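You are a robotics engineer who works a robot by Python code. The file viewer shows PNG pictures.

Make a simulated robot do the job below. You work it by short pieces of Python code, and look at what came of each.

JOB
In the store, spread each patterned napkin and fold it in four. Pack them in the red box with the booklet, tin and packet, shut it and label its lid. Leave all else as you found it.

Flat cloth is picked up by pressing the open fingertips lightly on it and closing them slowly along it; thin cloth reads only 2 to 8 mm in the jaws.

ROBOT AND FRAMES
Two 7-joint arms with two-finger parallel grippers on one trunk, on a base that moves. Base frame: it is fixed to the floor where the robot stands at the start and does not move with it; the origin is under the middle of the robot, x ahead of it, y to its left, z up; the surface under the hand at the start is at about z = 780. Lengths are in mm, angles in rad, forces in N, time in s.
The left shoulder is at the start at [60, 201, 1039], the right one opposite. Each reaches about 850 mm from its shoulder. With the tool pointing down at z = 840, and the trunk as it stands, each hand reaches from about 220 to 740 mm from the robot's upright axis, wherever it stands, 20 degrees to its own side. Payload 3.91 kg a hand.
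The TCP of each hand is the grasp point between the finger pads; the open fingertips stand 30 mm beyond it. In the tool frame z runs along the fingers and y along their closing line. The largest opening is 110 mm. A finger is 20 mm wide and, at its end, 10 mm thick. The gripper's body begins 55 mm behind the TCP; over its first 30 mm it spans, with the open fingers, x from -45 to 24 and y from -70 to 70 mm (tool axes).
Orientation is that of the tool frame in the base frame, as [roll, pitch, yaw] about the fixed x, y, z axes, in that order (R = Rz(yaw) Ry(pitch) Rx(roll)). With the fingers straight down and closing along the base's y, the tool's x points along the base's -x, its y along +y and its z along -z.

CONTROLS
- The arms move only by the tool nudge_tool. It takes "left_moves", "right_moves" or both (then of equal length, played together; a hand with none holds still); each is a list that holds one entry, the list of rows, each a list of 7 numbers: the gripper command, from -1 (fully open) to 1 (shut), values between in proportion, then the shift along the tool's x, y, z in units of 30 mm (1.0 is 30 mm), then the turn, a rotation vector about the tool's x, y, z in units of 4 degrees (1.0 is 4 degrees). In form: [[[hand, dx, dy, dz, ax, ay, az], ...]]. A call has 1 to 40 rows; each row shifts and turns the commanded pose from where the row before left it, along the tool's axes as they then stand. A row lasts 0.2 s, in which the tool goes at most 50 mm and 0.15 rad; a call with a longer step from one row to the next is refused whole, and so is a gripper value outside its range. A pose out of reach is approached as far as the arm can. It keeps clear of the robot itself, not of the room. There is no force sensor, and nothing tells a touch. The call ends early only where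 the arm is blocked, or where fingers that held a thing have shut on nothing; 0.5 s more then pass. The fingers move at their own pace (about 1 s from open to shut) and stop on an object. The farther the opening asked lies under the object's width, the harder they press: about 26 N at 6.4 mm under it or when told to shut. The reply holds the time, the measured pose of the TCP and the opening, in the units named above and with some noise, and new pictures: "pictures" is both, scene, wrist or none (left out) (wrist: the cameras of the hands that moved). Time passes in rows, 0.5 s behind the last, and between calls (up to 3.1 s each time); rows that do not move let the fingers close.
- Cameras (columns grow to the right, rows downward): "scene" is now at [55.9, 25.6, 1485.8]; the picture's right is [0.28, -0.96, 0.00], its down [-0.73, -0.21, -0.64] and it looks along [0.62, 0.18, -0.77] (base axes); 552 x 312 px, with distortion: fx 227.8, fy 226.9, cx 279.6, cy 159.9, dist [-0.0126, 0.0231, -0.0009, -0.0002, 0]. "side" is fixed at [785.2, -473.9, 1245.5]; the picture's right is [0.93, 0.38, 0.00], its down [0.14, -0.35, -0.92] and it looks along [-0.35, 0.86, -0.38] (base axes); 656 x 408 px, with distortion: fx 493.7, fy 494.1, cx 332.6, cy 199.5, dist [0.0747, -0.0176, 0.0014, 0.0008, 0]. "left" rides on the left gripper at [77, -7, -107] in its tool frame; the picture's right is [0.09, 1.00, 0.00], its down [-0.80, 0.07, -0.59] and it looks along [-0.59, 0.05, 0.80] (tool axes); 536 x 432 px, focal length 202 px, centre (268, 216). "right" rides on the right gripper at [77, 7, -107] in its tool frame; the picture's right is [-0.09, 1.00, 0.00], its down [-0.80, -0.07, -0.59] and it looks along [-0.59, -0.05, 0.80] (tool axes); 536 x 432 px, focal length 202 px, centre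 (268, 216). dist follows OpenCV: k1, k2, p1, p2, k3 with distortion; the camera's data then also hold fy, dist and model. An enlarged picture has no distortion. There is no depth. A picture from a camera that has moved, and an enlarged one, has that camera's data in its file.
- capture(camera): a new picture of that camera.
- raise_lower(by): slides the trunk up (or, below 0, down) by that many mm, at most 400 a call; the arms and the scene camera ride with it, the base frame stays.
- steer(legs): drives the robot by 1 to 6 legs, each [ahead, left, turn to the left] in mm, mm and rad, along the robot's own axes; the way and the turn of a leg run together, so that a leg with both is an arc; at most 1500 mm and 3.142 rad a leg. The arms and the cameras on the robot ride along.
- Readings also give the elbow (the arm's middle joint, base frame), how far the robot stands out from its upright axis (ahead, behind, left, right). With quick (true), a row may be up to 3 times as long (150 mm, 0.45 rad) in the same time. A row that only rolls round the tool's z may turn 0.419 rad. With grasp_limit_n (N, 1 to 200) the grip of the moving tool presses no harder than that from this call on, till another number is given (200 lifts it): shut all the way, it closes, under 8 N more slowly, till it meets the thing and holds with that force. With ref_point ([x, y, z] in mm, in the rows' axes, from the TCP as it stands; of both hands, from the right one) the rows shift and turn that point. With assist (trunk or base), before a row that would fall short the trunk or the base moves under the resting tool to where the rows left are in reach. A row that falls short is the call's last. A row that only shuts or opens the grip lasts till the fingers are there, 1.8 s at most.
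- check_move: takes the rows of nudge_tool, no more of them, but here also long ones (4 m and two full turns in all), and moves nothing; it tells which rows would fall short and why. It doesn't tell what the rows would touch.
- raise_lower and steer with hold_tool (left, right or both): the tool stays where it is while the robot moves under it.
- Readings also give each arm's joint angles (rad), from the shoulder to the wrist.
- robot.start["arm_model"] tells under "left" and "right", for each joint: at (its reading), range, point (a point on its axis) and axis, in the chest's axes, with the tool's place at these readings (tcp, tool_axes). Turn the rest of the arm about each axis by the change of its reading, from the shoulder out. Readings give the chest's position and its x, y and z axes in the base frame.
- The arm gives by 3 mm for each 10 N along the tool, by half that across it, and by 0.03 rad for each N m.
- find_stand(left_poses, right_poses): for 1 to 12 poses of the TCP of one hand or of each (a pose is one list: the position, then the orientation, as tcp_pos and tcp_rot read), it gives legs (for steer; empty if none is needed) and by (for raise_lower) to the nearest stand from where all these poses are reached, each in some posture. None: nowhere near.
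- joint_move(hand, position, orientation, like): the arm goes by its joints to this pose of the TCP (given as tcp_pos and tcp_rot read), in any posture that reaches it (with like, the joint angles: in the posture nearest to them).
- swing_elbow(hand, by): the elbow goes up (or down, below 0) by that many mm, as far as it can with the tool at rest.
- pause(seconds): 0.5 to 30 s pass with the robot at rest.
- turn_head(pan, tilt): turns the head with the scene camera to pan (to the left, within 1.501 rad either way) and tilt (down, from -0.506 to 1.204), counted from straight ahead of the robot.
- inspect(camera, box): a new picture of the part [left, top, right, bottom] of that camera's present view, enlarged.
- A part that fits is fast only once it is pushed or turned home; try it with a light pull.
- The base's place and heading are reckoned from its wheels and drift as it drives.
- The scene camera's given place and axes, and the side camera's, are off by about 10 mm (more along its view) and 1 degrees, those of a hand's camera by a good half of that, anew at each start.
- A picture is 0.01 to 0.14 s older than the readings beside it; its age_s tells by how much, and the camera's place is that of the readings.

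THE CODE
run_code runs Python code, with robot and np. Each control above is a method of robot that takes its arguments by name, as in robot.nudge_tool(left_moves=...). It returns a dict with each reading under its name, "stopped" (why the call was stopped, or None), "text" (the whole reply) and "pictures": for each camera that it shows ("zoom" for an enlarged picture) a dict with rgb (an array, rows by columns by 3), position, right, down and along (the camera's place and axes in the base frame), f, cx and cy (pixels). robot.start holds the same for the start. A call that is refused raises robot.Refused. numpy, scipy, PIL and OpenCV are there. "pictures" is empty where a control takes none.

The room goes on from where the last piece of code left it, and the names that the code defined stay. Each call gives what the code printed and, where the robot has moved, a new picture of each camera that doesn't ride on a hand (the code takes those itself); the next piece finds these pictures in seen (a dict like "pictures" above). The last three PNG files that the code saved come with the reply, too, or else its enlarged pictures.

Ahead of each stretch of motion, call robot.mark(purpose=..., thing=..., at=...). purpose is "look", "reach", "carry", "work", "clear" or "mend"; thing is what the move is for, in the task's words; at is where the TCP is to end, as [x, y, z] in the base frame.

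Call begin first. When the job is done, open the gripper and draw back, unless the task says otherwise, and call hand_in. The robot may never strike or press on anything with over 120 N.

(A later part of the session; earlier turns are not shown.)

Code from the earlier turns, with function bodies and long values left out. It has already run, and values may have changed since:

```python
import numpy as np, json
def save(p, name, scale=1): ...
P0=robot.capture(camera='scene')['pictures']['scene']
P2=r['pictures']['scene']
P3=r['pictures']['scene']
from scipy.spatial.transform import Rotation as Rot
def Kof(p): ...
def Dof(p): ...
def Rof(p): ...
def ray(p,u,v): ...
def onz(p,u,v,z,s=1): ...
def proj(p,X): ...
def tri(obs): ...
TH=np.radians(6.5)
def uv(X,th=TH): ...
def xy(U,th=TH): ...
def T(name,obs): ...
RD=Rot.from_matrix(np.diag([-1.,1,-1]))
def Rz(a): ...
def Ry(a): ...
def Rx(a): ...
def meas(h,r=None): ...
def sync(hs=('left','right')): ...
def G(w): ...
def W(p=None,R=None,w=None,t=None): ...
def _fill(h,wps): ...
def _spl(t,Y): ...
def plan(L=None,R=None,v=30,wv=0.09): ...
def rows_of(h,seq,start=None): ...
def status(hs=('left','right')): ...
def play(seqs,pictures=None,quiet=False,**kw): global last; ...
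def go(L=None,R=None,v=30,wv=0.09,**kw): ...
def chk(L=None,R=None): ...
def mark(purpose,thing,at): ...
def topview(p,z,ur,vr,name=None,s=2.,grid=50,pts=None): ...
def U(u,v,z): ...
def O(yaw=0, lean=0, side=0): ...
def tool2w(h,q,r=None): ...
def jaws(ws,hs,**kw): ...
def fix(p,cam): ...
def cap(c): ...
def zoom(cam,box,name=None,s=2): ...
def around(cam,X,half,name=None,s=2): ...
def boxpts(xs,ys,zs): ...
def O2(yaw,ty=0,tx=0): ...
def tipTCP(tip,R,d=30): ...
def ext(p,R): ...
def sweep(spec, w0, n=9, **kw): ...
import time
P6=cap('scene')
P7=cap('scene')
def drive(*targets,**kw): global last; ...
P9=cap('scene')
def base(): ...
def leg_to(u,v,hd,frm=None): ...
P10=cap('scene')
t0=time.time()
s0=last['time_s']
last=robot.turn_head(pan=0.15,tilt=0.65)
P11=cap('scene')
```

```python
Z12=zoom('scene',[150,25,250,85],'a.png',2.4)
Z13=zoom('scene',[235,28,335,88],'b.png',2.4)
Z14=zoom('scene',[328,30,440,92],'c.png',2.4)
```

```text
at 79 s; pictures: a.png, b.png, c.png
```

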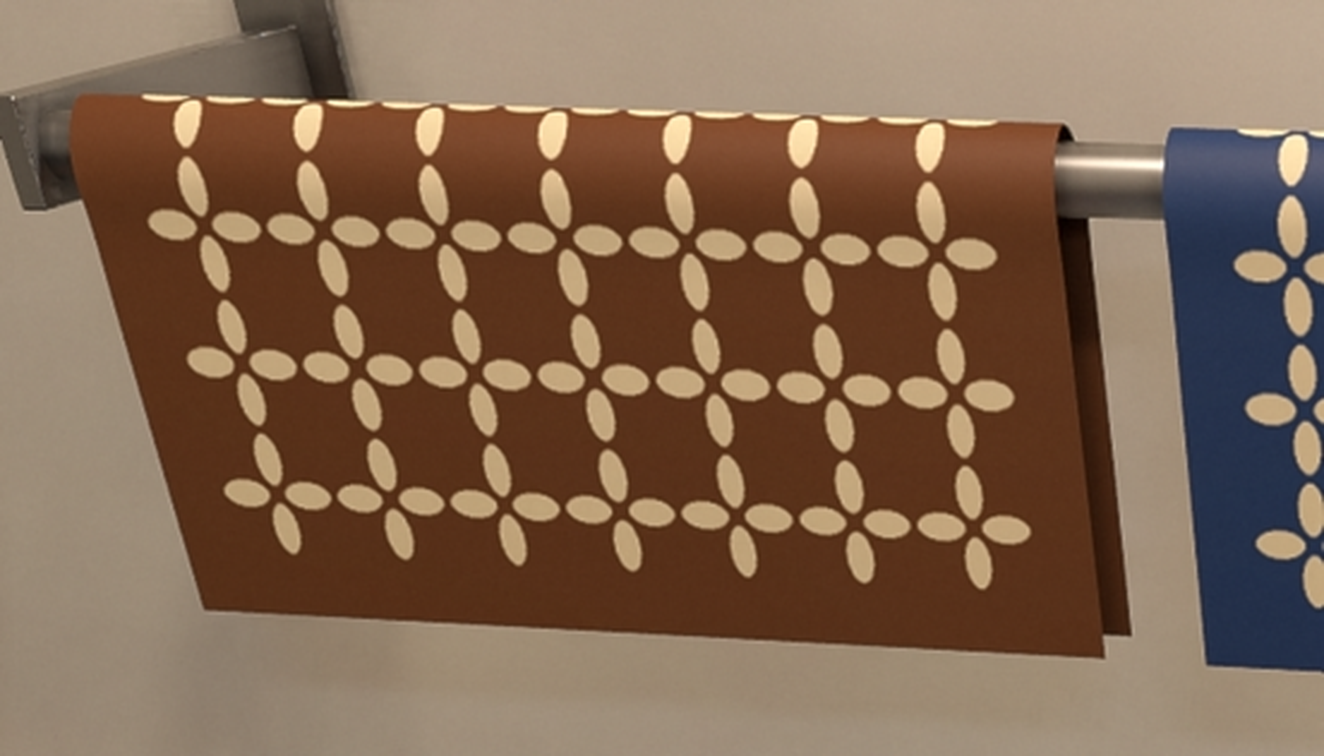

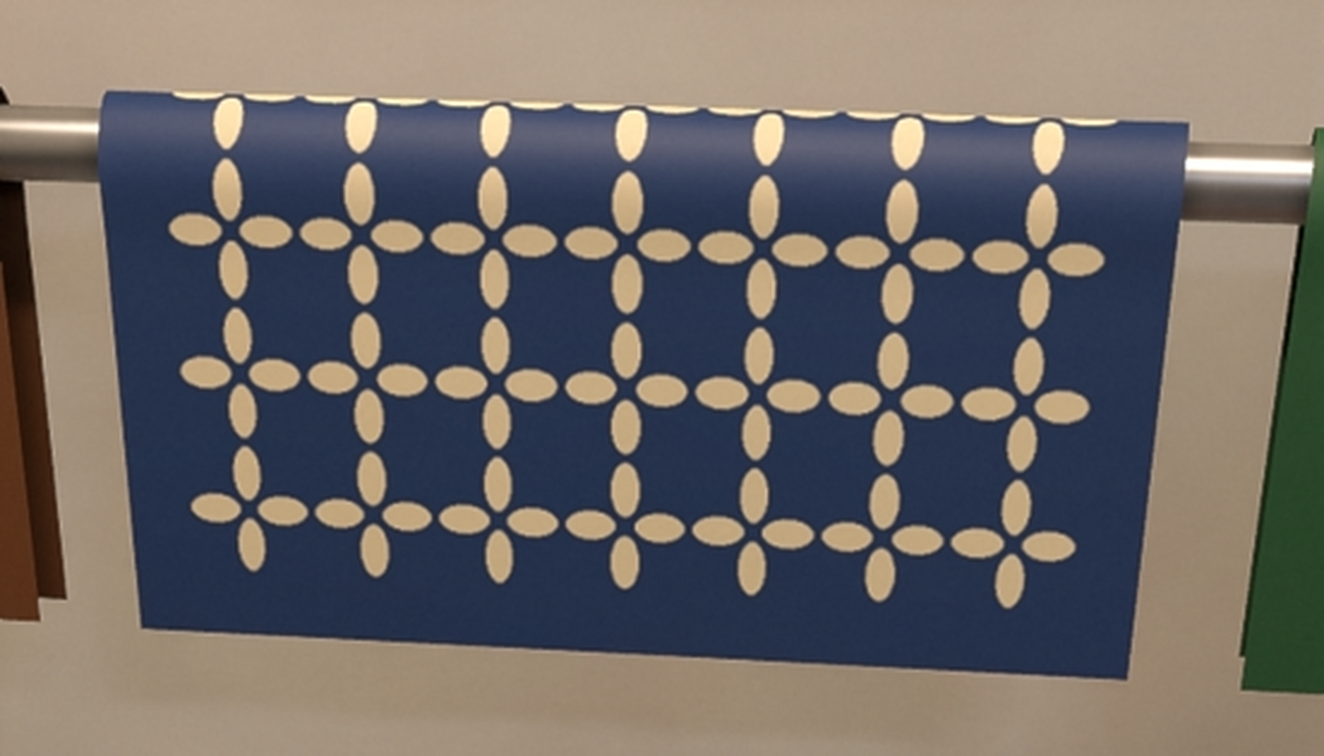

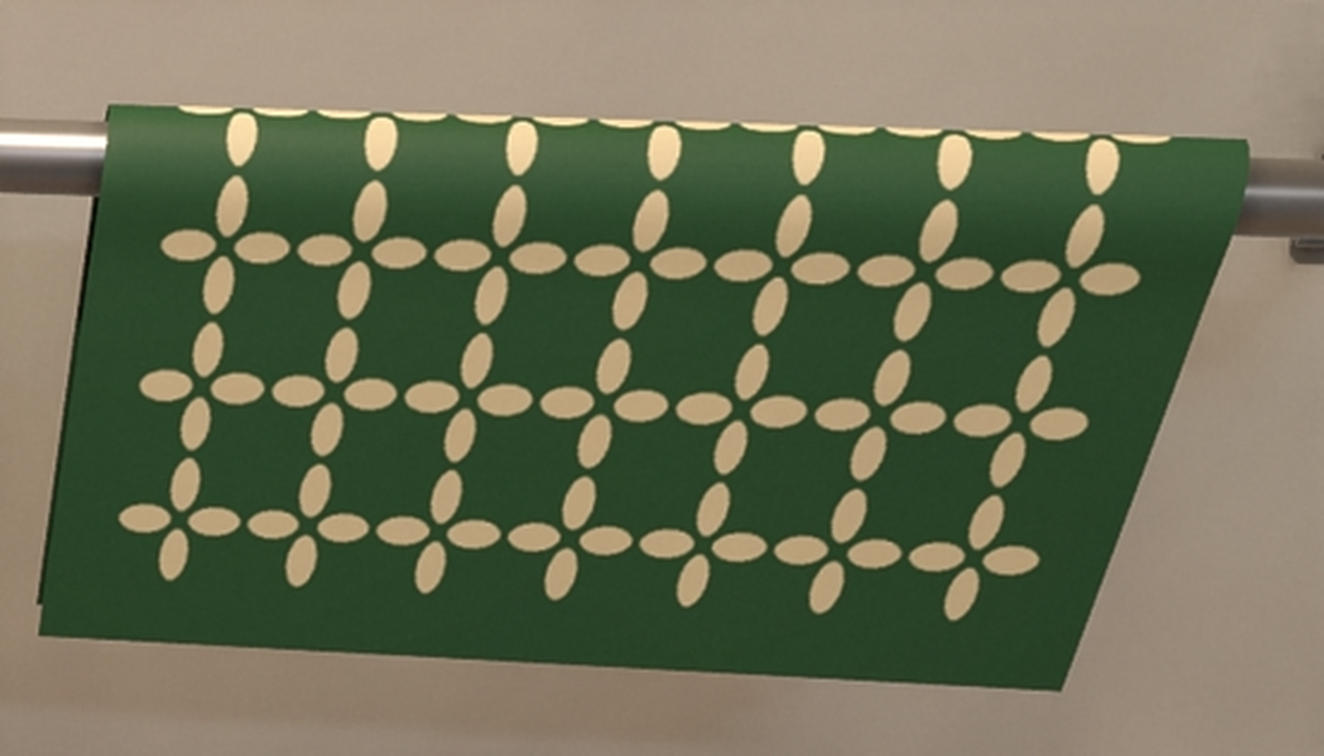

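```python
mark('reach','patterned napkin on the rail',U(690,480,1290))
drive((10,290,0))
P12=cap('scene'); Z15=around('scene',U(760,470,1310),62,'a.png',2.4)
chk(L=[W(U(520,490,1180),O(0,40)),W(U(745,480,1275),O(0,75))])
Rl=O(0,75)
go(L=[W(U(500,500,1170),O(0,38),40),W(tipTCP(U(700,480,1268),Rl),Rl,0)],v=40,wv=0.11)
save(cap('left'),'b.png',2)
P13=cap('scene'); save(P13,'c.png',2.5)
```

```text
stopped None base [  7.4 290.7   0.1] t 80.6 [420.0, 290.0, 380.0, 370.0]
every row is in reach
rows 12 t 84.1
left uvz [ 670.   480.1 1275.4] err [-1.1  0.1 -0.4] rot err 0.3 w 0.0 elbow [ 173.  574. 1349.] q [-0.271, 0.332, -0.002, 1.401, -1.307, 0.363, 1.016]
at 84 s; pictures: scene, side, a.png, b.png, c.png
```

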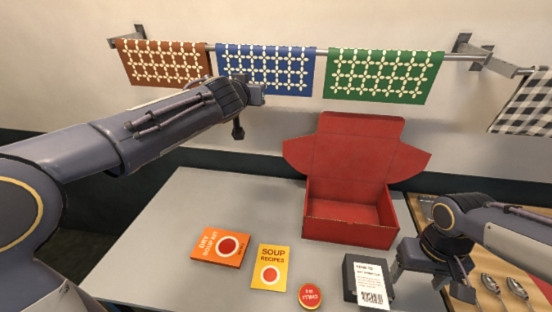

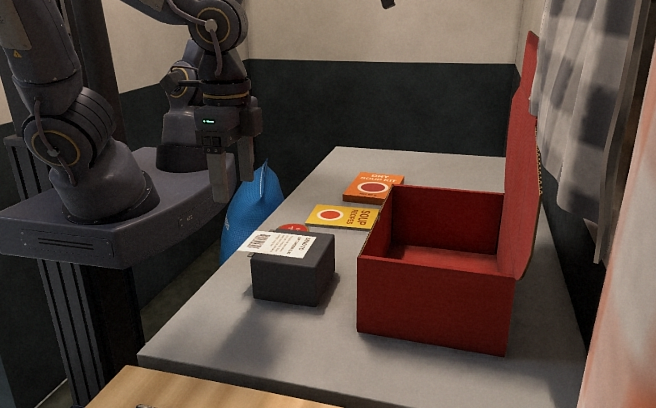

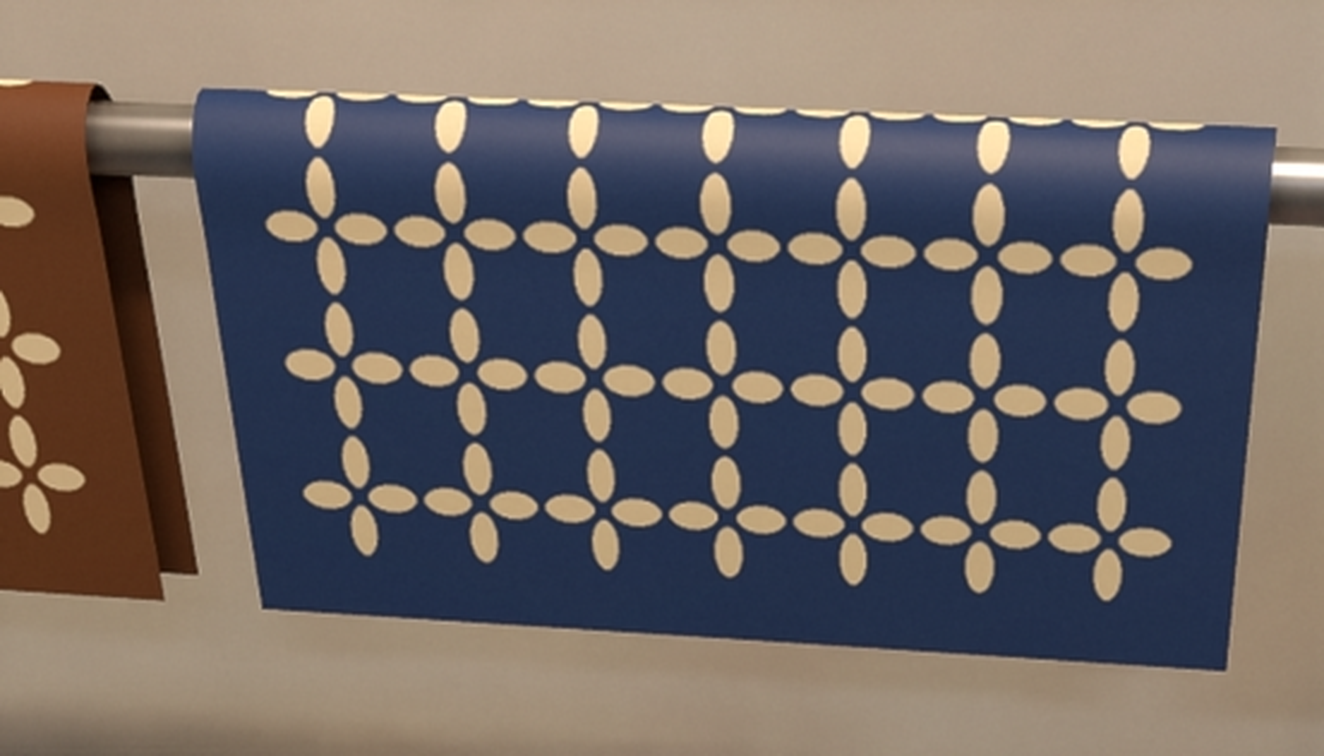

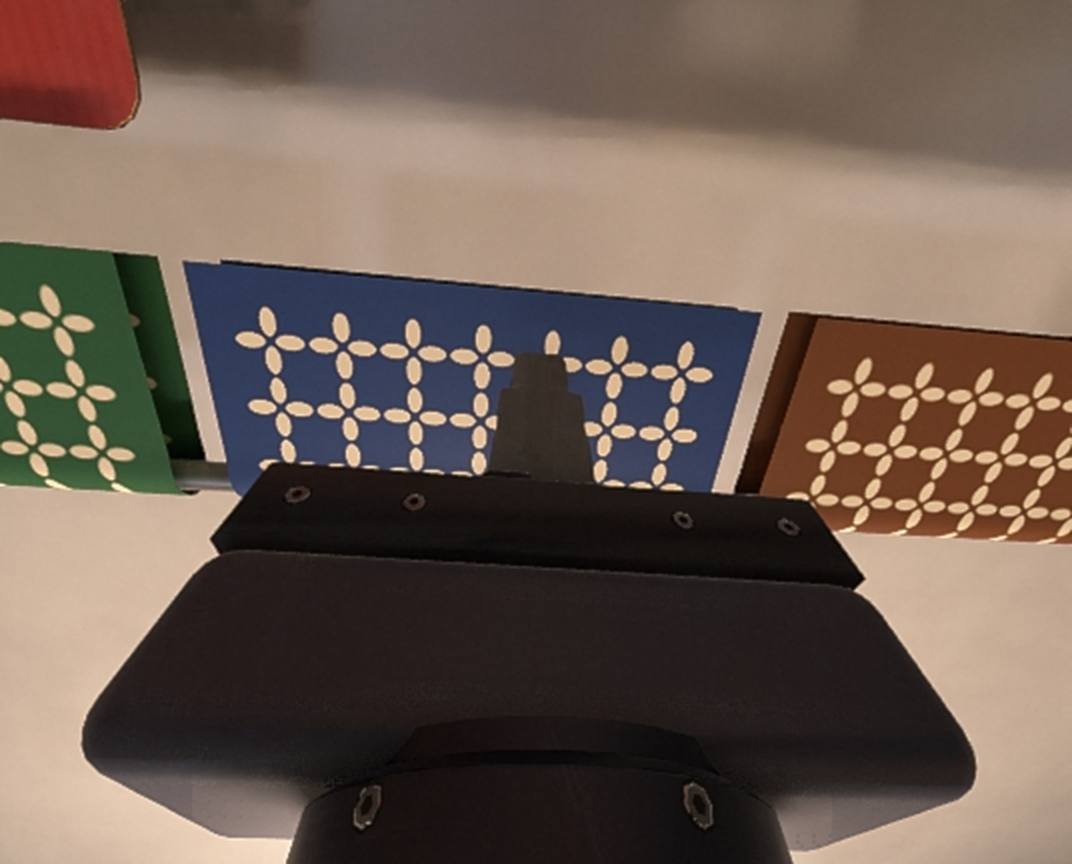

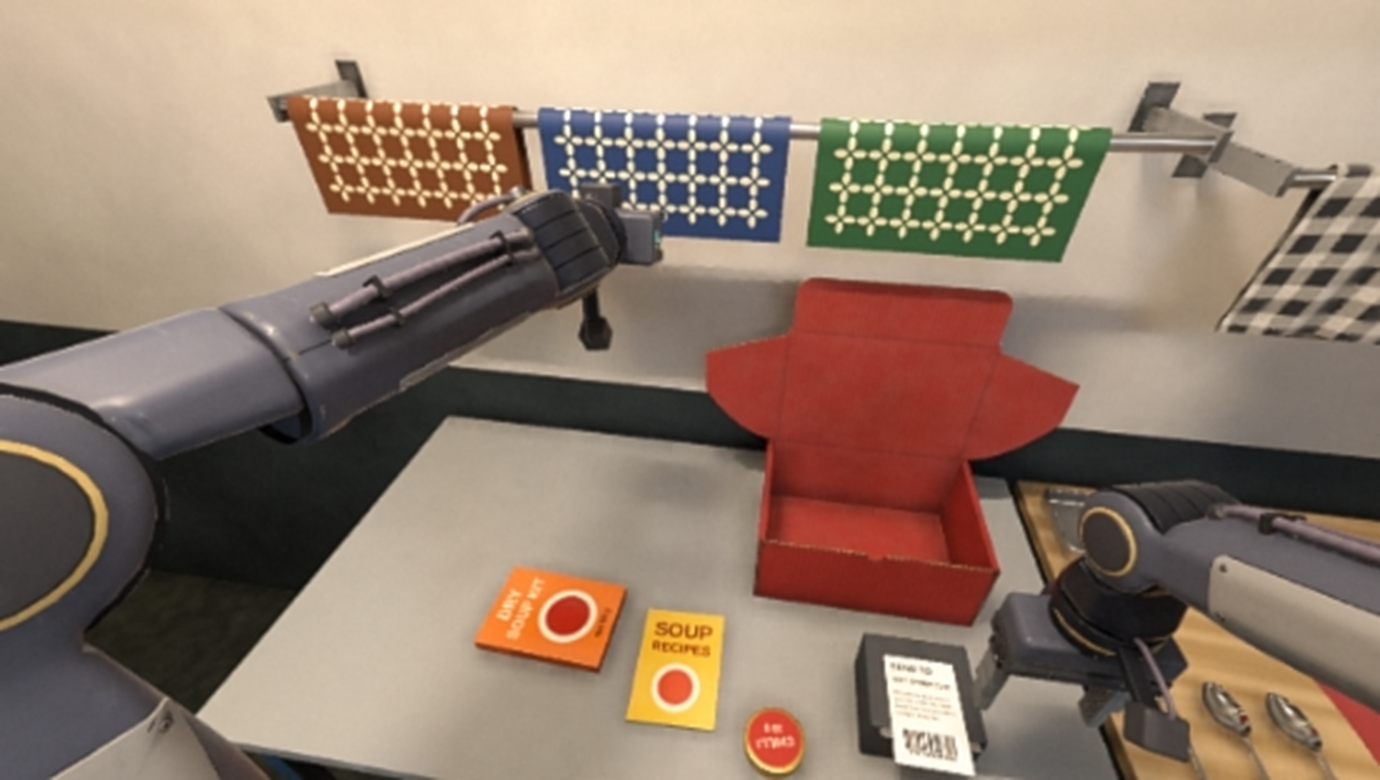

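```python
L1=cap('left')
a=T('blue BR',[(Z15,1226,670,2.4),(L1,184,262,2)]); b=T('blue BL',[(Z15,263,608,2.4),(L1,762,313,2)])
uc=(uv(a)[0]+uv(b)[0])/2
ZLa=zoom('left',[80,110,400,260],'a.png',2)
mark('reach','patterned napkin on the rail',tipTCP(U(uc+15,480,1268),Rl))
go(L=[W(tipTCP(U(uc-10,480,1268),Rl)),W(tipTCP(U(uc+15,480,1268),Rl),t=3)],v=18)
ZLb=around('left',U(uc,480,1265),110,'b.png',2)
Z16=around('scene',U(760,470,1310),62,'c.png',2.4)
```

```text
blue BR [ 718.1  392.8 1237.9] uv [ 757.9  309.  1237.9] [1.2, 1.2]
blue BL [ 685.8  678.1 1239.3] uv [ 758.1  596.1 1239.3] [1.1, 1.1]
rows 6 t 85.6
left uvz [ 743.5  480.  1276. ] err [-0.5  0.   0.2] rot err 0.3 w 0.0 elbow [ 242.  562. 1319.] q [-0.173, 0.553, 0.103, 1.077, -1.112, 0.398, 0.747]
at 86 s; pictures: scene, side, a.png, b.png, c.png
```

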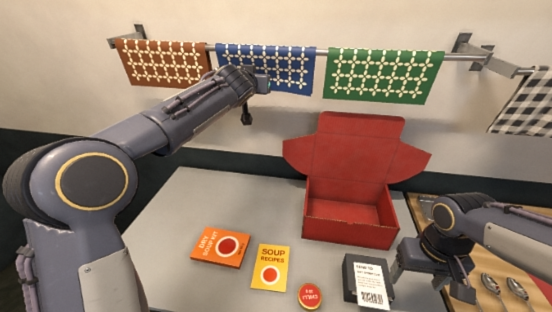

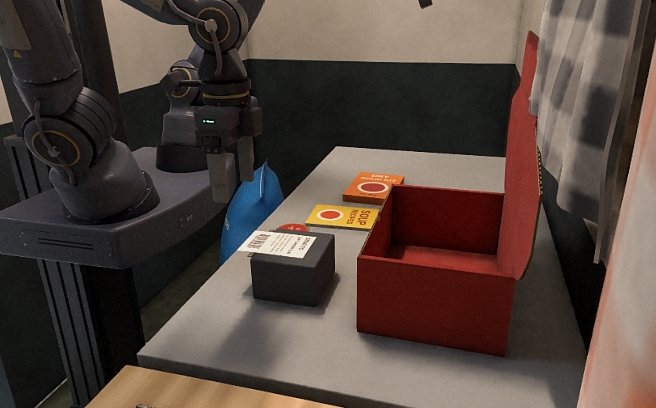

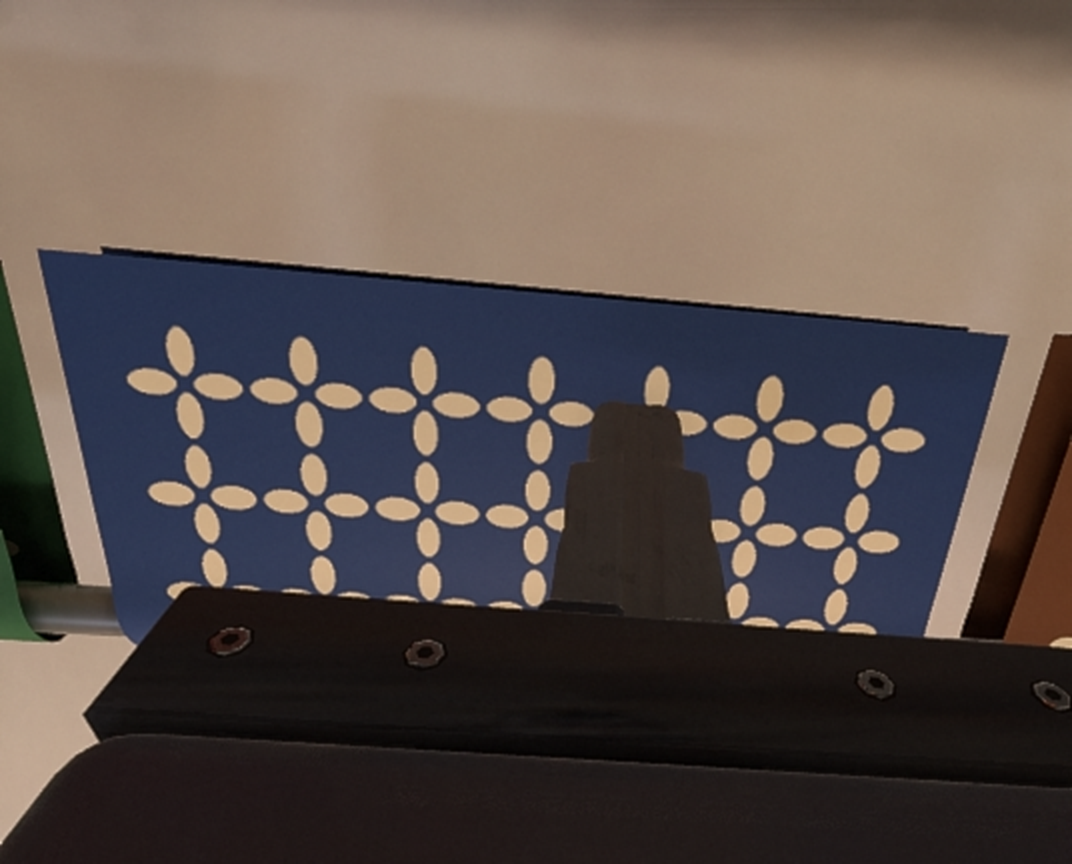

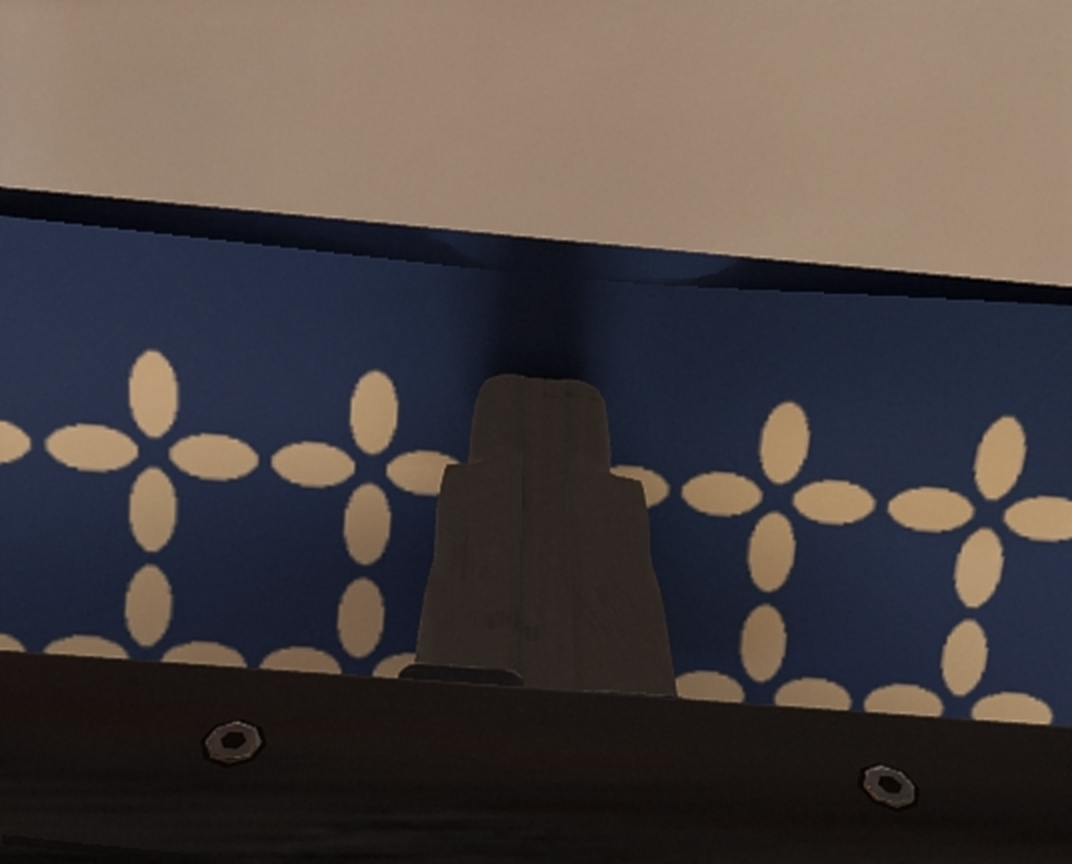

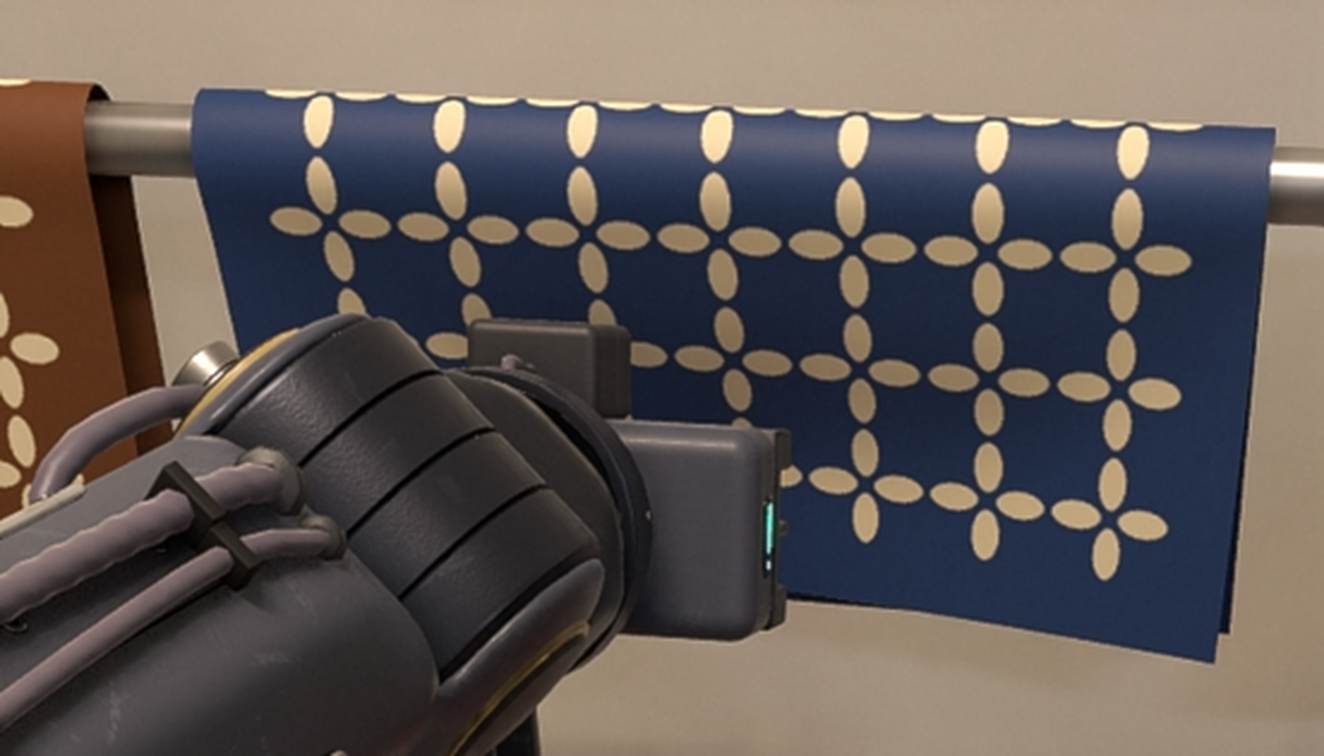

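```python
def chkp(seqs):
    args={h+'_moves':[rows_of(h,s_[:40])] for h,s_ in seqs.items()}
    t=robot.check_move(**args)['text']; print(len(list(seqs.values())[0]),'rows:',t); return t
def TIP(u,v,z,R): return tipTCP(U(u,v,z),R)
def WT(u,v,z,R,w=None,t=None): return W(TIP(u,v,z,R),R,w,t)
for yl,yr in ((90,-90),(-90,90)):
    sq=plan(L=[WT(720,500,1262,O(yl*0.15,80),10),WT(705,560,1220,O(yl*0.7,112),30),WT(742,585,1205,O(yl,135),40),WT(760,585,1266,O(yl,135),40)],
        R=[WT(450,130,1050,O(yr*0.2,35),70),WT(640,270,1160,O(yr*0.7,100),50),WT(742,320,1205,O(yr,135),40),WT(760,320,1266,O(yr,135),40)],v=40,wv=0.12)
    chkp(sq)
print(uv(O(90,135).apply([1,0,0])),uv(O(90,135).apply([0,1,0])),uv(O(90,135).apply([0,0,1])))
```

```text
28 rows: left hand would fall short: row 18 (row 18: joint 3, 5 at its end (1 is at the shoulder); short by 5.0 mm and 0.087 rad; another posture of the arm reaches the last pose; with assist the robot looks for a place from which the rows are in reach)
right hand would fall short: row 20, 21, 22, 23, 24, 25, 26 (row 20: joint 5, 7 at its end (1 is at the shoulder); short by 18.0 mm and 0.122 rad; another posture of the arm reaches the last pose; with assist the robot looks for a place from which the rows are in reach)
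28 rows: left hand would fall short: row 15, 16, 17, 18, 19, 20, 21, 22, 23, 24, 25, 26 (row 15: joint 5 at its end (1 is at the shoulder); short by 6.0 mm and 0.07 rad; another posture of the arm reaches the last pose; with assist the robot looks for a place from which the rows are in reach)
[ 0. -1.  0.] [ 0.7  0.  -0.7] [0.7 0.  0.7]
at 86 s; pictures: scene, side
```

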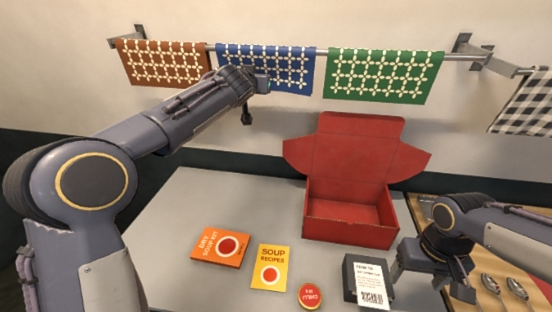

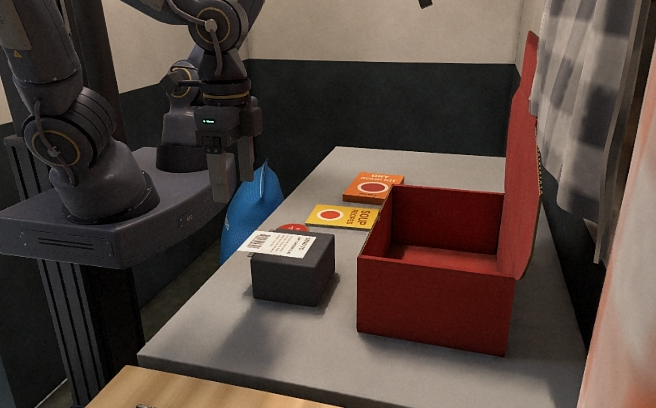

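```python
AM=robot.start['arm_model']
def _rot(ax,a):
    x,y,z=ax; c,s_=np.cos(a),np.sin(a); K=np.array([[0,-z,y],[z,0,-x],[-y,x,0]]); return np.eye(3)+s_*K+(1-c)*K@K
ARM={}
for h in AM:
    m=AM[h]; ax=np.array(m['axis'],float); ax/=np.linalg.norm(ax,axis=1)[:,None]
    ARM[h]=dict(at=np.array(m['at']),ax=ax,pt=np.array(m['point'],float),tcp=np.array(m['tcp'],float),R=Rot.from_matrix(np.array(m['tool_axes']).T).as_matrix(),rng=np.array(m['range']))
def fk(h,q):
    m=ARM[h]; Rm=np.eye(3); t=np.zeros(3); axs=[];pts=[]
    for i in range(7):
        axs.append(Rm@m['ax'][i]); pts.append(Rm@m['pt'][i]+t)
        r_=_rot(m['ax'][i],q[i]-m['at'][i]); t=t+Rm@(m['pt'][i]-r_@m['pt'][i]); Rm=Rm@r_
    return Rm@m['tcp']+t,Rm@m['R'],np.array(axs),np.array(pts)
def chest(b=None,dz=0):
    if b is None: return np.array(last['chest position'],float)+[0,0,dz],np.array(last['chest axes'],float).T
    return U(b[0],b[1],last['chest position'][2]+dz),Rz(np.degrees(TH)+b[2]).as_matrix()
QN=np.array([0,0.3,0,1.7,-0.4,1.0,0.2])
def ik(h,p,R,q0,ch,it=30,k=0.3):
    c,A=ch; pt=A.T@(p-c); Rt=A.T@R.as_matrix(); q=np.array(q0,float); m=ARM[h]
    for i in range(it):
        x,Rm,axs,pts=fk(h,q); e=np.r_[(pt-x)/300,Rot.from_matrix(Rt@Rm.T).as_rotvec()]
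        J=np.vstack([np.cross(axs,x-pts).T/300,axs.T]); Jp=J.T@np.linalg.inv(J@J.T+1e-4*np.eye(6))
        g=np.zeros(7); g[0]=-q[0]*0.5; g[2]=-q[2]*1.0
        dq=Jp@e+(np.eye(7)-Jp@J)@g*(k if i<it-6 else 0)
        q=q+dq*min(1,0.3/max(1e-9,abs(dq).max()))
    x,Rm,axs,pts=fk(h,q)
    return q,np.linalg.norm(pt-x),[uv(c+A@a) for a in (pts[1],pts[3],pts[5])]
def simq(h,seq,b=None,dz=0,q0=None,every=3,show=True):
    q=np.array(last[h+'_joint angles'] if q0 is None else q0,float); ch=chest(b,dz); out=[]
    for i,s_ in enumerate(seq):
        q,e,pts=ik(h,s_[0],s_[1],q,ch,it=14); out.append(q)
        lim=np.minimum(q-ARM[h]['rng'][:,0],ARM[h]['rng'][:,1]-q)
        if show and (i%every==0 or i==len(seq)-1): print(' ',h,i,np.round(q,2).tolist(),'err %.0f'%e,'margin %.2f'%lim.min(),'elbow',pts[1].round())
    return q
for h in ('left','right'):
    x,Rm,_,pts=fk(h,last[h+'_joint angles']); c,A=chest(); print(h,c+A@x-meas(h)[0])
def oseq(u,v,z,yaw,l0,l1,out=0):
    return [(TIP(u-(l1-l)*1.5,v,z-(l1-l)*1.5,Rz(out*l/l1)*O(yaw*min(1,l/60),l)),Rz(out*l/l1)*O(yaw*min(1,l/60),l)) for l in np.linspace(l0,l1,19)]
for dz in (0,-150):
  for yaw in (90,-90):
    for out in (0,15):
      print('dz',dz,'yaw',yaw,'out',out); simq('left',oseq(760,585,1266,yaw,0,132,out),(20,452,0),dz,QN,every=99)
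```

```text
left [-2.2 -1.3  1.9]
right [-1.9 -0.6  0.4]
dz 0 yaw 90 out 0
  left 0 [-0.26, 0.63, 0.08, 1.1, -0.38, 1.54, 0.37] err 0 margin 0.47 elbow [ 271.  697. 1314.]
  left 18 [-0.15, 0.87, 0.04, 1.31, -3.26, 1.29, 4.35] err 0 margin -1.34 elbow [ 333.  692. 1258.]
dz 0 yaw 90 out 15
  left 0 [-0.26, 0.63, 0.08, 1.1, -0.38, 1.54, 0.37] err 0 margin 0.47 elbow [ 271.  697. 1314.]
  left 18 [-0.22, 0.93, 0.05, 1.24, -3.04, 1.38, 4.06] err 0 margin -1.05 elbow [ 343.  666. 1249.]
dz 0 yaw -90 out 0
  left 0 [-0.26, 0.63, 0.08, 1.1, -0.38, 1.54, 0.37] err 0 margin 0.47 elbow [ 271.  697. 1314.]
  left 18 [-0.15, 0.87, 0.04, 1.31, -3.26, 1.29, 1.2] err 0 margin -0.40 elbow [ 333.  692. 1258.]
dz 0 yaw -90 out 15
  left 0 [-0.26, 0.63, 0.08, 1.1, -0.38, 1.54, 0.37] err 0 margin 0.47 elbow [ 271.  697. 1314.]
  left 18 [-0.22, 0.93, 0.05, 1.24, -3.04, 1.38, 0.92] err 0 margin -0.18 elbow [ 343.  667. 1249.]
dz -150 yaw 90 out 0
  left 0 [-0.39, 0.8, 0.06, 0.35, -0.42, 2.11, 0.24] err 0 margin -0.10 elbow [ 302.  648. 1143.]
  left 18 [-0.23, 0.72, 0.07, 1.09, -3.19, 0.91, 4.27] err 0 margin -1.26 elbow [ 294.  691. 1146.]
dz -150 yaw 90 out 15
  left 0 [-0.39, 0.8, 0.06, 0.35, -0.42, 2.11, 0.24] err 0 margin -0.10 elbow [ 302.  648. 1143.]
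  left 18 [-0.3, 0.79, 0.07, 1.01, -2.94, 1.03, 3.89] err 0 margin -0.89 elbow [ 307.  666. 1137.]
dz -150 yaw -90 out 0
  left 0 [-0.39, 0.8, 0.06, 0.35, -0.42, 2.11, 0.24] err 0 margin -0.10 elbow [ 302.  648. 1143.]
  left 18 [-0.23, 0.72, 0.07, 1.09, -3.19, 0.91, 1.12] err 0 margin -0.33 elbow [ 294.  691. 1146.]
dz -150 yaw -90 out 15
  left 0 [-0.39, 0.8, 0.06, 0.35, -0.42, 2.11, 0.24] err 0 margin -0.10 elbow [ 302.  648. 1143.]
  left 18 [-0.3, 0.79, 0.07, 1.01, -2.94, 1.03, 0.75] err 0 margin -0.08 elbow [ 307.  666. 1137.]
at 86 s; pictures: none, as the robot has not moved
```

```python
SG={'left':1,'right':-1}
def OH(h,lean,beta=0,yaw=90):
    # closing line in the u-z plane, camera on the inner side, fingers slanted inward by beta
    return Rz(np.degrees(TH))*Ry(-lean)*Rx(-SG[h]*beta)*Rz(SG[h]*yaw)*RD
print(uv(OH('left',135,35).apply([0,0,1])),uv(OH('left',135,35).apply([1,0,0])),uv(OH('right',135,35).apply([0,0,1])))
for beta in (30,40):
  for b in ((7,290,0),(20,452,0)):
    sq=plan(L=[WT(715,500,1258,OH('left',74,8,10),10),WT(680,560,1215,OH('left',72,beta+5,65),25),WT(710,580,1195,OH('left',105,beta+3),32),WT(758,576,1205,OH('left',135,beta),32),WT(760,576,1262,OH('left',135,beta),32)],
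        R=[WT(400,90,1010,OH('right',8,8,20),70),WT(560,250,1120,OH('right',55,beta+10,70),50),WT(700,320,1190,OH('right',105,beta+10),32),WT(758,329,1205,OH('right',135,beta),32),WT(760,329,1262,OH('right',135,beta),32)],v=40,wv=0.12)
    print(beta,b)
    for h in sq: simq(h,sq[h],b,every=7)
    if b[1]==290: chkp(sq)
```

```text
[ 0.6 -0.6  0.6] [-0.4 -0.8 -0.4] [0.6 0.6 0.6]
30 (7, 290, 0)
  left 0 [-0.17, 0.54, 0.07, 1.1, -1.04, 0.36, 0.72] err 0 margin 1.07 elbow [ 235.  562. 1323.]
  left 7 [0.06, 0.32, 0.05, 1.32, 0.5, 0.42, -0.27] err 0 margin 1.28 elbow [ 172.  606. 1339.]
  left 14 [0.24, 0.43, -0.07, 1.28, 1.24, 0.86, -0.39] err 0 margin 1.14 elbow [ 200.  627. 1317.]
  left 21 [0.3, 0.73, -0.08, 1.22, 2.0, 1.19, -1.04] err 0 margin 0.81 elbow [ 279.  640. 1254.]
  left 26 [0.27, 0.92, -0.06, 0.85, 2.13, 1.28, -1.12] err 0 margin 0.73 elbow [ 325.  627. 1208.]
  right 0 [-0.07, 0.12, 0.0, 2.0, -0.38, 1.07, 0.3] err 0 margin 0.66 elbow [ 106.  -25. 1355.]
  right 7 [-0.09, 0.08, 0.05, 1.91, 0.1, 0.79, 0.55] err 0 margin 0.75 elbow [  93.  -26. 1356.]
  right 14 [-0.14, 0.32, 0.1, 1.81, 1.44, 0.32, -0.39] err 0 margin 0.84 elbow [ 171.   -9. 1345.]
  right 21 [-0.2, 0.87, 0.06, 1.35, 2.46, 0.93, -1.64] err 0 margin 0.40 elbow [ 318.   61. 1261.]
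  right 26 [-0.23, 1.04, 0.05, 1.0, 2.49, 1.03, -1.75] err 0 margin 0.37 elbow [ 348.   91. 1224.]
27 rows: every row is in reach
30 (20, 452, 0)
  left 0 [-0.47, 0.7, 0.08, 1.02, -1.38, 0.61, 1.12] err 0 margin 0.99 elbow [ 271.  649. 1317.]
  left 7 [-0.22, 0.38, 0.16, 1.42, -0.73, 0.26, 1.03] err 0 margin 1.23 elbow [ 201.  733. 1343.]
  left 14 [-0.02, 0.37, 0.05, 1.53, 1.43, 0.45, -0.57] err 0 margin 1.12 elbow [ 201.  758. 1336.]
  left 21 [0.04, 0.69, -0.01, 1.49, 2.28, 1.06, -1.42] err 0 margin 0.58 elbow [ 293.  750. 1281.]
  left 26 [0.02, 0.86, -0.01, 1.15, 2.3, 1.2, -1.5] err 0 margin 0.56 elbow [ 334.  732. 1245.]
  right 0 [0.25, 0.09, -0.17, 1.84, -0.32, 1.08, -0.26] err 0 margin 0.81 elbow [ 106.  127. 1353.]
  right 7 [0.24, 0.04, -0.12, 1.76, 0.28, 1.06, 0.02] err 0 margin 0.89 elbow [  90.  131. 1355.]
  right 14 [0.15, 0.2, -0.06, 1.77, 1.18, 0.76, -0.29] err 0 margin 0.88 elbow [ 145.  126. 1346.]
  right 21 [0.06, 0.71, -0.02, 1.44, 2.17, 1.09, -1.35] err 0 margin 0.69 elbow [ 298.  148. 1275.]
  right 26 [0.01, 0.86, -0.0, 1.15, 2.31, 1.19, -1.5] err 0 margin 0.56 elbow [ 334.  171. 1245.]
40 (7, 290, 0)
  left 0 [-0.17, 0.53, 0.07, 1.11, -1.04, 0.36, 0.72] err 0 margin 1.07 elbow [ 234.  562. 1323.]
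  left 7 [0.06, 0.35, 0.03, 1.27, 0.56, 0.51, -0.35] err 0 margin 1.23 elbow [ 179.  606. 1336.]
  left 14 [0.28, 0.52, -0.07, 1.08, 1.15, 1.1, -0.29] err 0 margin 0.90 elbow [ 227.  635. 1299.]
  left 21 [0.35, 0.8, -0.07, 1.02, 1.79, 1.28, -0.84] err 0 margin 0.73 elbow [ 292.  648. 1234.]
  left 26 [0.31, 1.01, -0.05, 0.59, 1.92, 1.32, -0.91] err 0 margin 0.55 elbow [ 338.  634. 1178.]
  right 0 [-0.07, 0.12, 0.0, 2.0, -0.38, 1.07, 0.31] err 0 margin 0.66 elbow [ 106.  -25. 1355.]
  right 7 [-0.06, 0.1, 0.03, 1.89, 0.18, 0.85, 0.42] err 0 margin 0.77 elbow [  98.  -26. 1355.]
  right 14 [-0.08, 0.35, 0.05, 1.77, 1.26, 0.59, -0.25] err 0 margin 0.88 elbow [ 179.  -13. 1341.]
  right 21 [-0.15, 0.88, 0.05, 1.25, 2.13, 0.91, -1.37] err 0 margin 0.73 elbow [ 322.   50. 1256.]
  right 26 [-0.19, 1.03, 0.04, 0.92, 2.22, 0.99, -1.52] err 0 margin 0.65 elbow [ 350.   79. 1221.]
27 rows: every row is in reach
40 (20, 452, 0)
  left 0 [-0.47, 0.7, 0.08, 1.02, -1.38, 0.61, 1.12] err 0 margin 0.99 elbow [ 271.  649. 1317.]
  left 7 [-0.17, 0.4, 0.2, 1.39, -0.46, 0.28, 0.71] err 0 margin 1.27 elbow [ 206.  738. 1340.]
  left 14 [0.01, 0.43, 0.01, 1.4, 1.22, 0.7, -0.38] err 0 margin 1.25 elbow [ 219.  759. 1328.]
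  left 21 [0.09, 0.71, -0.02, 1.36, 2.0, 1.08, -1.19] err 0 margin 0.87 elbow [ 298.  758. 1273.]
  left 26 [0.06, 0.88, -0.02, 1.02, 2.06, 1.2, -1.3] err 0 margin 0.80 elbow [ 338.  741. 1237.]
  right 0 [0.25, 0.08, -0.17, 1.84, -0.32, 1.08, -0.25] err 0 margin 0.81 elbow [ 105.  127. 1353.]
  right 7 [0.27, 0.07, -0.12, 1.72, 0.31, 1.15, -0.06] err 0 margin 0.86 elbow [ 102.  128. 1353.]
  right 14 [0.22, 0.27, -0.08, 1.67, 1.1, 1.02, -0.24] err 0 margin 0.98 elbow [ 166.  120. 1338.]
  right 21 [0.11, 0.74, -0.02, 1.3, 1.9, 1.13, -1.13] err 0 margin 0.88 elbow [ 305.  141. 1265.]
  right 26 [0.06, 0.88, -0.02, 1.02, 2.06, 1.19, -1.31] err 0 margin 0.80 elbow [ 338.  162. 1237.]
at 86 s; pictures: scene, side
```

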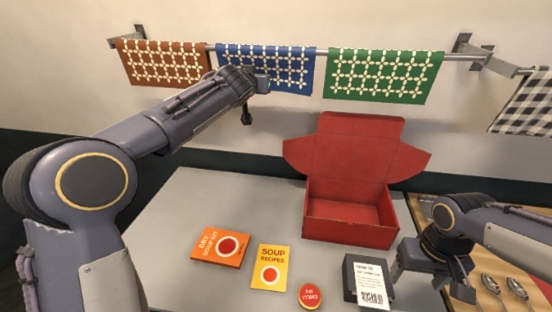

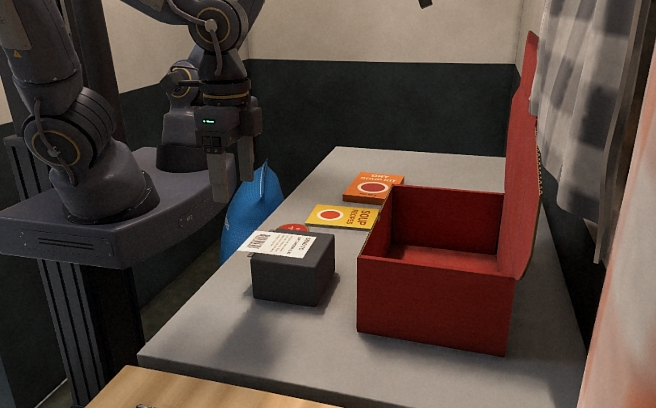

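```python
Z17=zoom('scene',[180,215,335,312],'a.png',2.4)
P14=cap('scene')
topview(P14,780,(280,950),(-120,1000),'b.png',1.2)
Z18=zoom('side',[265,160,425,260],'c.png',2)
```

```text
at 86 s; pictures: a.png, b.png, c.png
```

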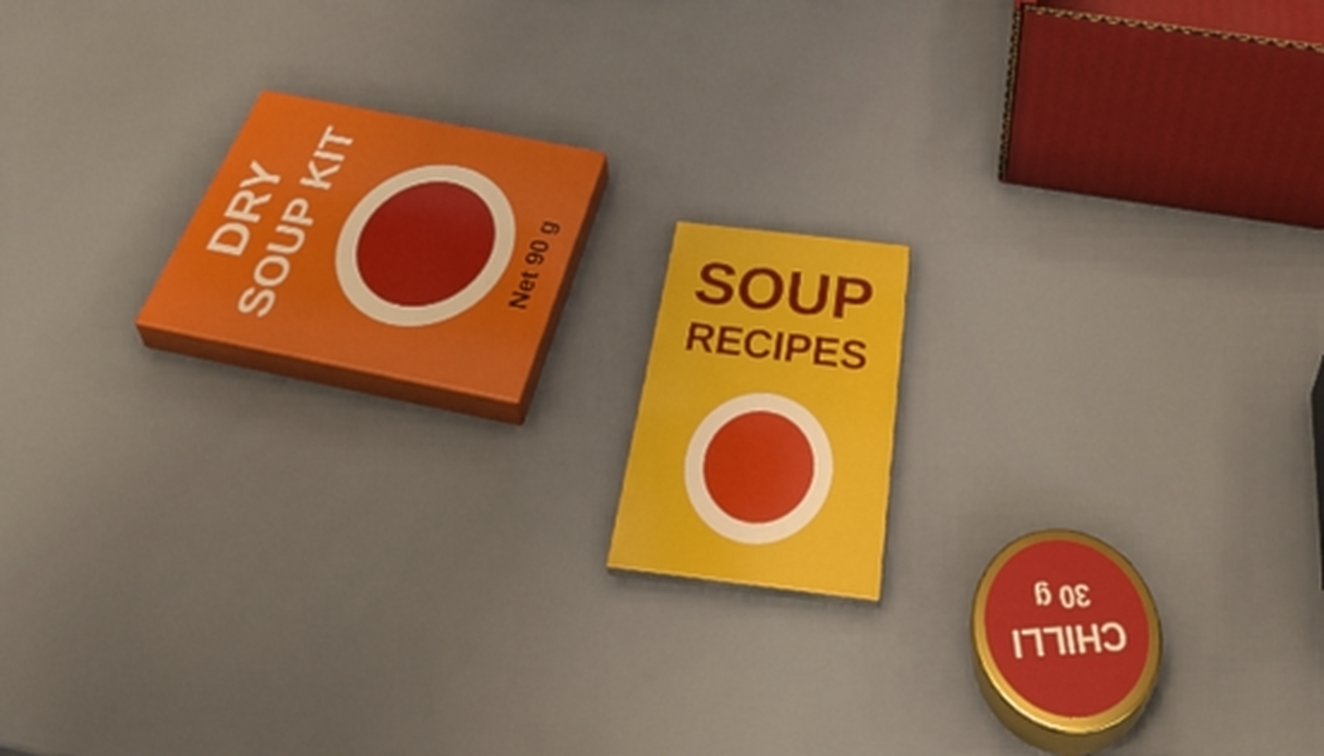

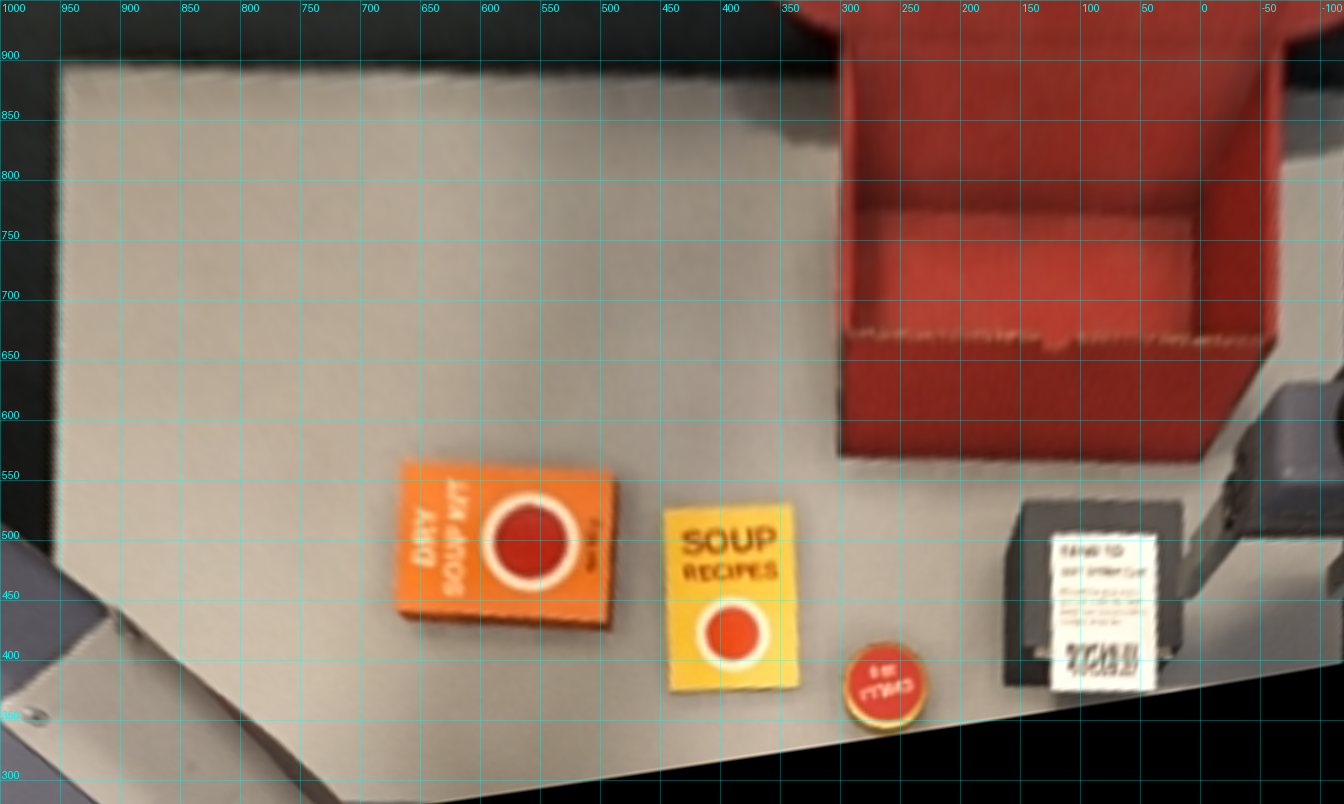

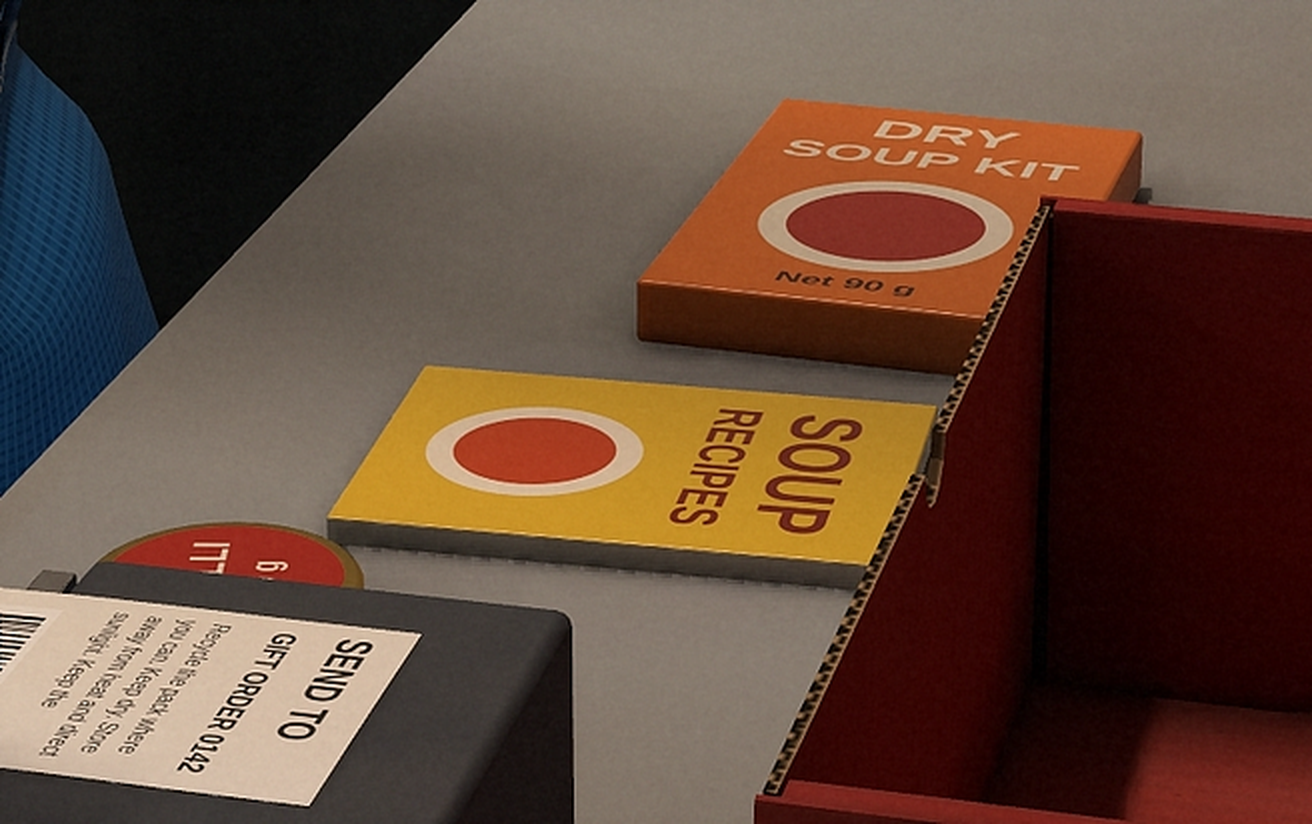

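```python
pk=[uv(onz(Z17,*q,801,2.4)) for q in [(265,90),(606,151),(521,404),(136,324)]]
print('packet',pk,[round(np.linalg.norm(pk[i]-pk[i-1]),1) for i in range(4)])
bk=[uv(onz(Z17,*q,789,2.4)) for q in [(678,221),(909,246),(879,601),(608,567)]]
print('book',bk,[round(np.linalg.norm(bk[i]-bk[i-1]),1) for i in range(4)])
BETA=35
def OG(h): return OH(h,135,BETA)
mark('reach','blue patterned napkin, front corners',TIP(756,576,1205,OG('left')))
sq=plan(L=[WT(715,500,1258,OH('left',74,8,10),10),WT(680,560,1215,OH('left',72,BETA+5,65),25),WT(712,578,1197,OH('left',108,BETA+2),32),WT(754,577,1208,OG('left'),32)],
        R=[WT(410,100,1020,OH('right',8,8,20),70),WT(560,250,1120,OH('right',55,BETA+8,70),50),WT(700,320,1190,OH('right',108,BETA+6),32),WT(754,329,1208,OG('right'),32)],v=40,wv=0.12)
if 'every row' in chkp(sq): play(sq)
La=cap('left'); Ra=cap('right')
ZLa=around('left',tool2w('left',[0,0,30]),130,'a.png'); ZRa=around('right',tool2w('right',[0,0,30]),130,'b.png')
Z19=around('scene',U(760,452,1270),75,'c.png',2.4)
```

```text
packet [array([550.3, 651.5, 801. ]), array([541.9, 482. , 801. ]), array([420.8, 486.4, 801. ]), array([429.8, 657.9, 801. ])] [np.float64(120.7), np.float64(169.7), np.float64(121.2), np.float64(171.7)]
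book [array([519.1, 443.5, 789. ]), array([522.3, 338.5, 789. ]), array([373. , 332.6, 789. ]), array([369.6, 437.7, 789. ])] [np.float64(149.6), np.float64(105.1), np.float64(149.4), np.float64(105.2)]
25 rows: every row is in reach
rows 25 t 92.4
left uvz [ 735.8  594.2 1191.4] err [-0.8  0.   0.8] rot err 0.1 w 31.9 elbow [314. 717. 989.] q [0.747, 1.482, 1.831, 0.869, 0.15, 0.754, -0.787]
right uvz [ 737.   311.8 1191.1] err [ 0.4 -0.   0.5] rot err 0.1 w 33.6 elbow [ 363.   58. 1200.] q [-0.086, 1.073, 0.229, 1.075, 2.278, 1.068, -1.792]
at 92 s; pictures: scene, side, a.png, b.png, c.png
```

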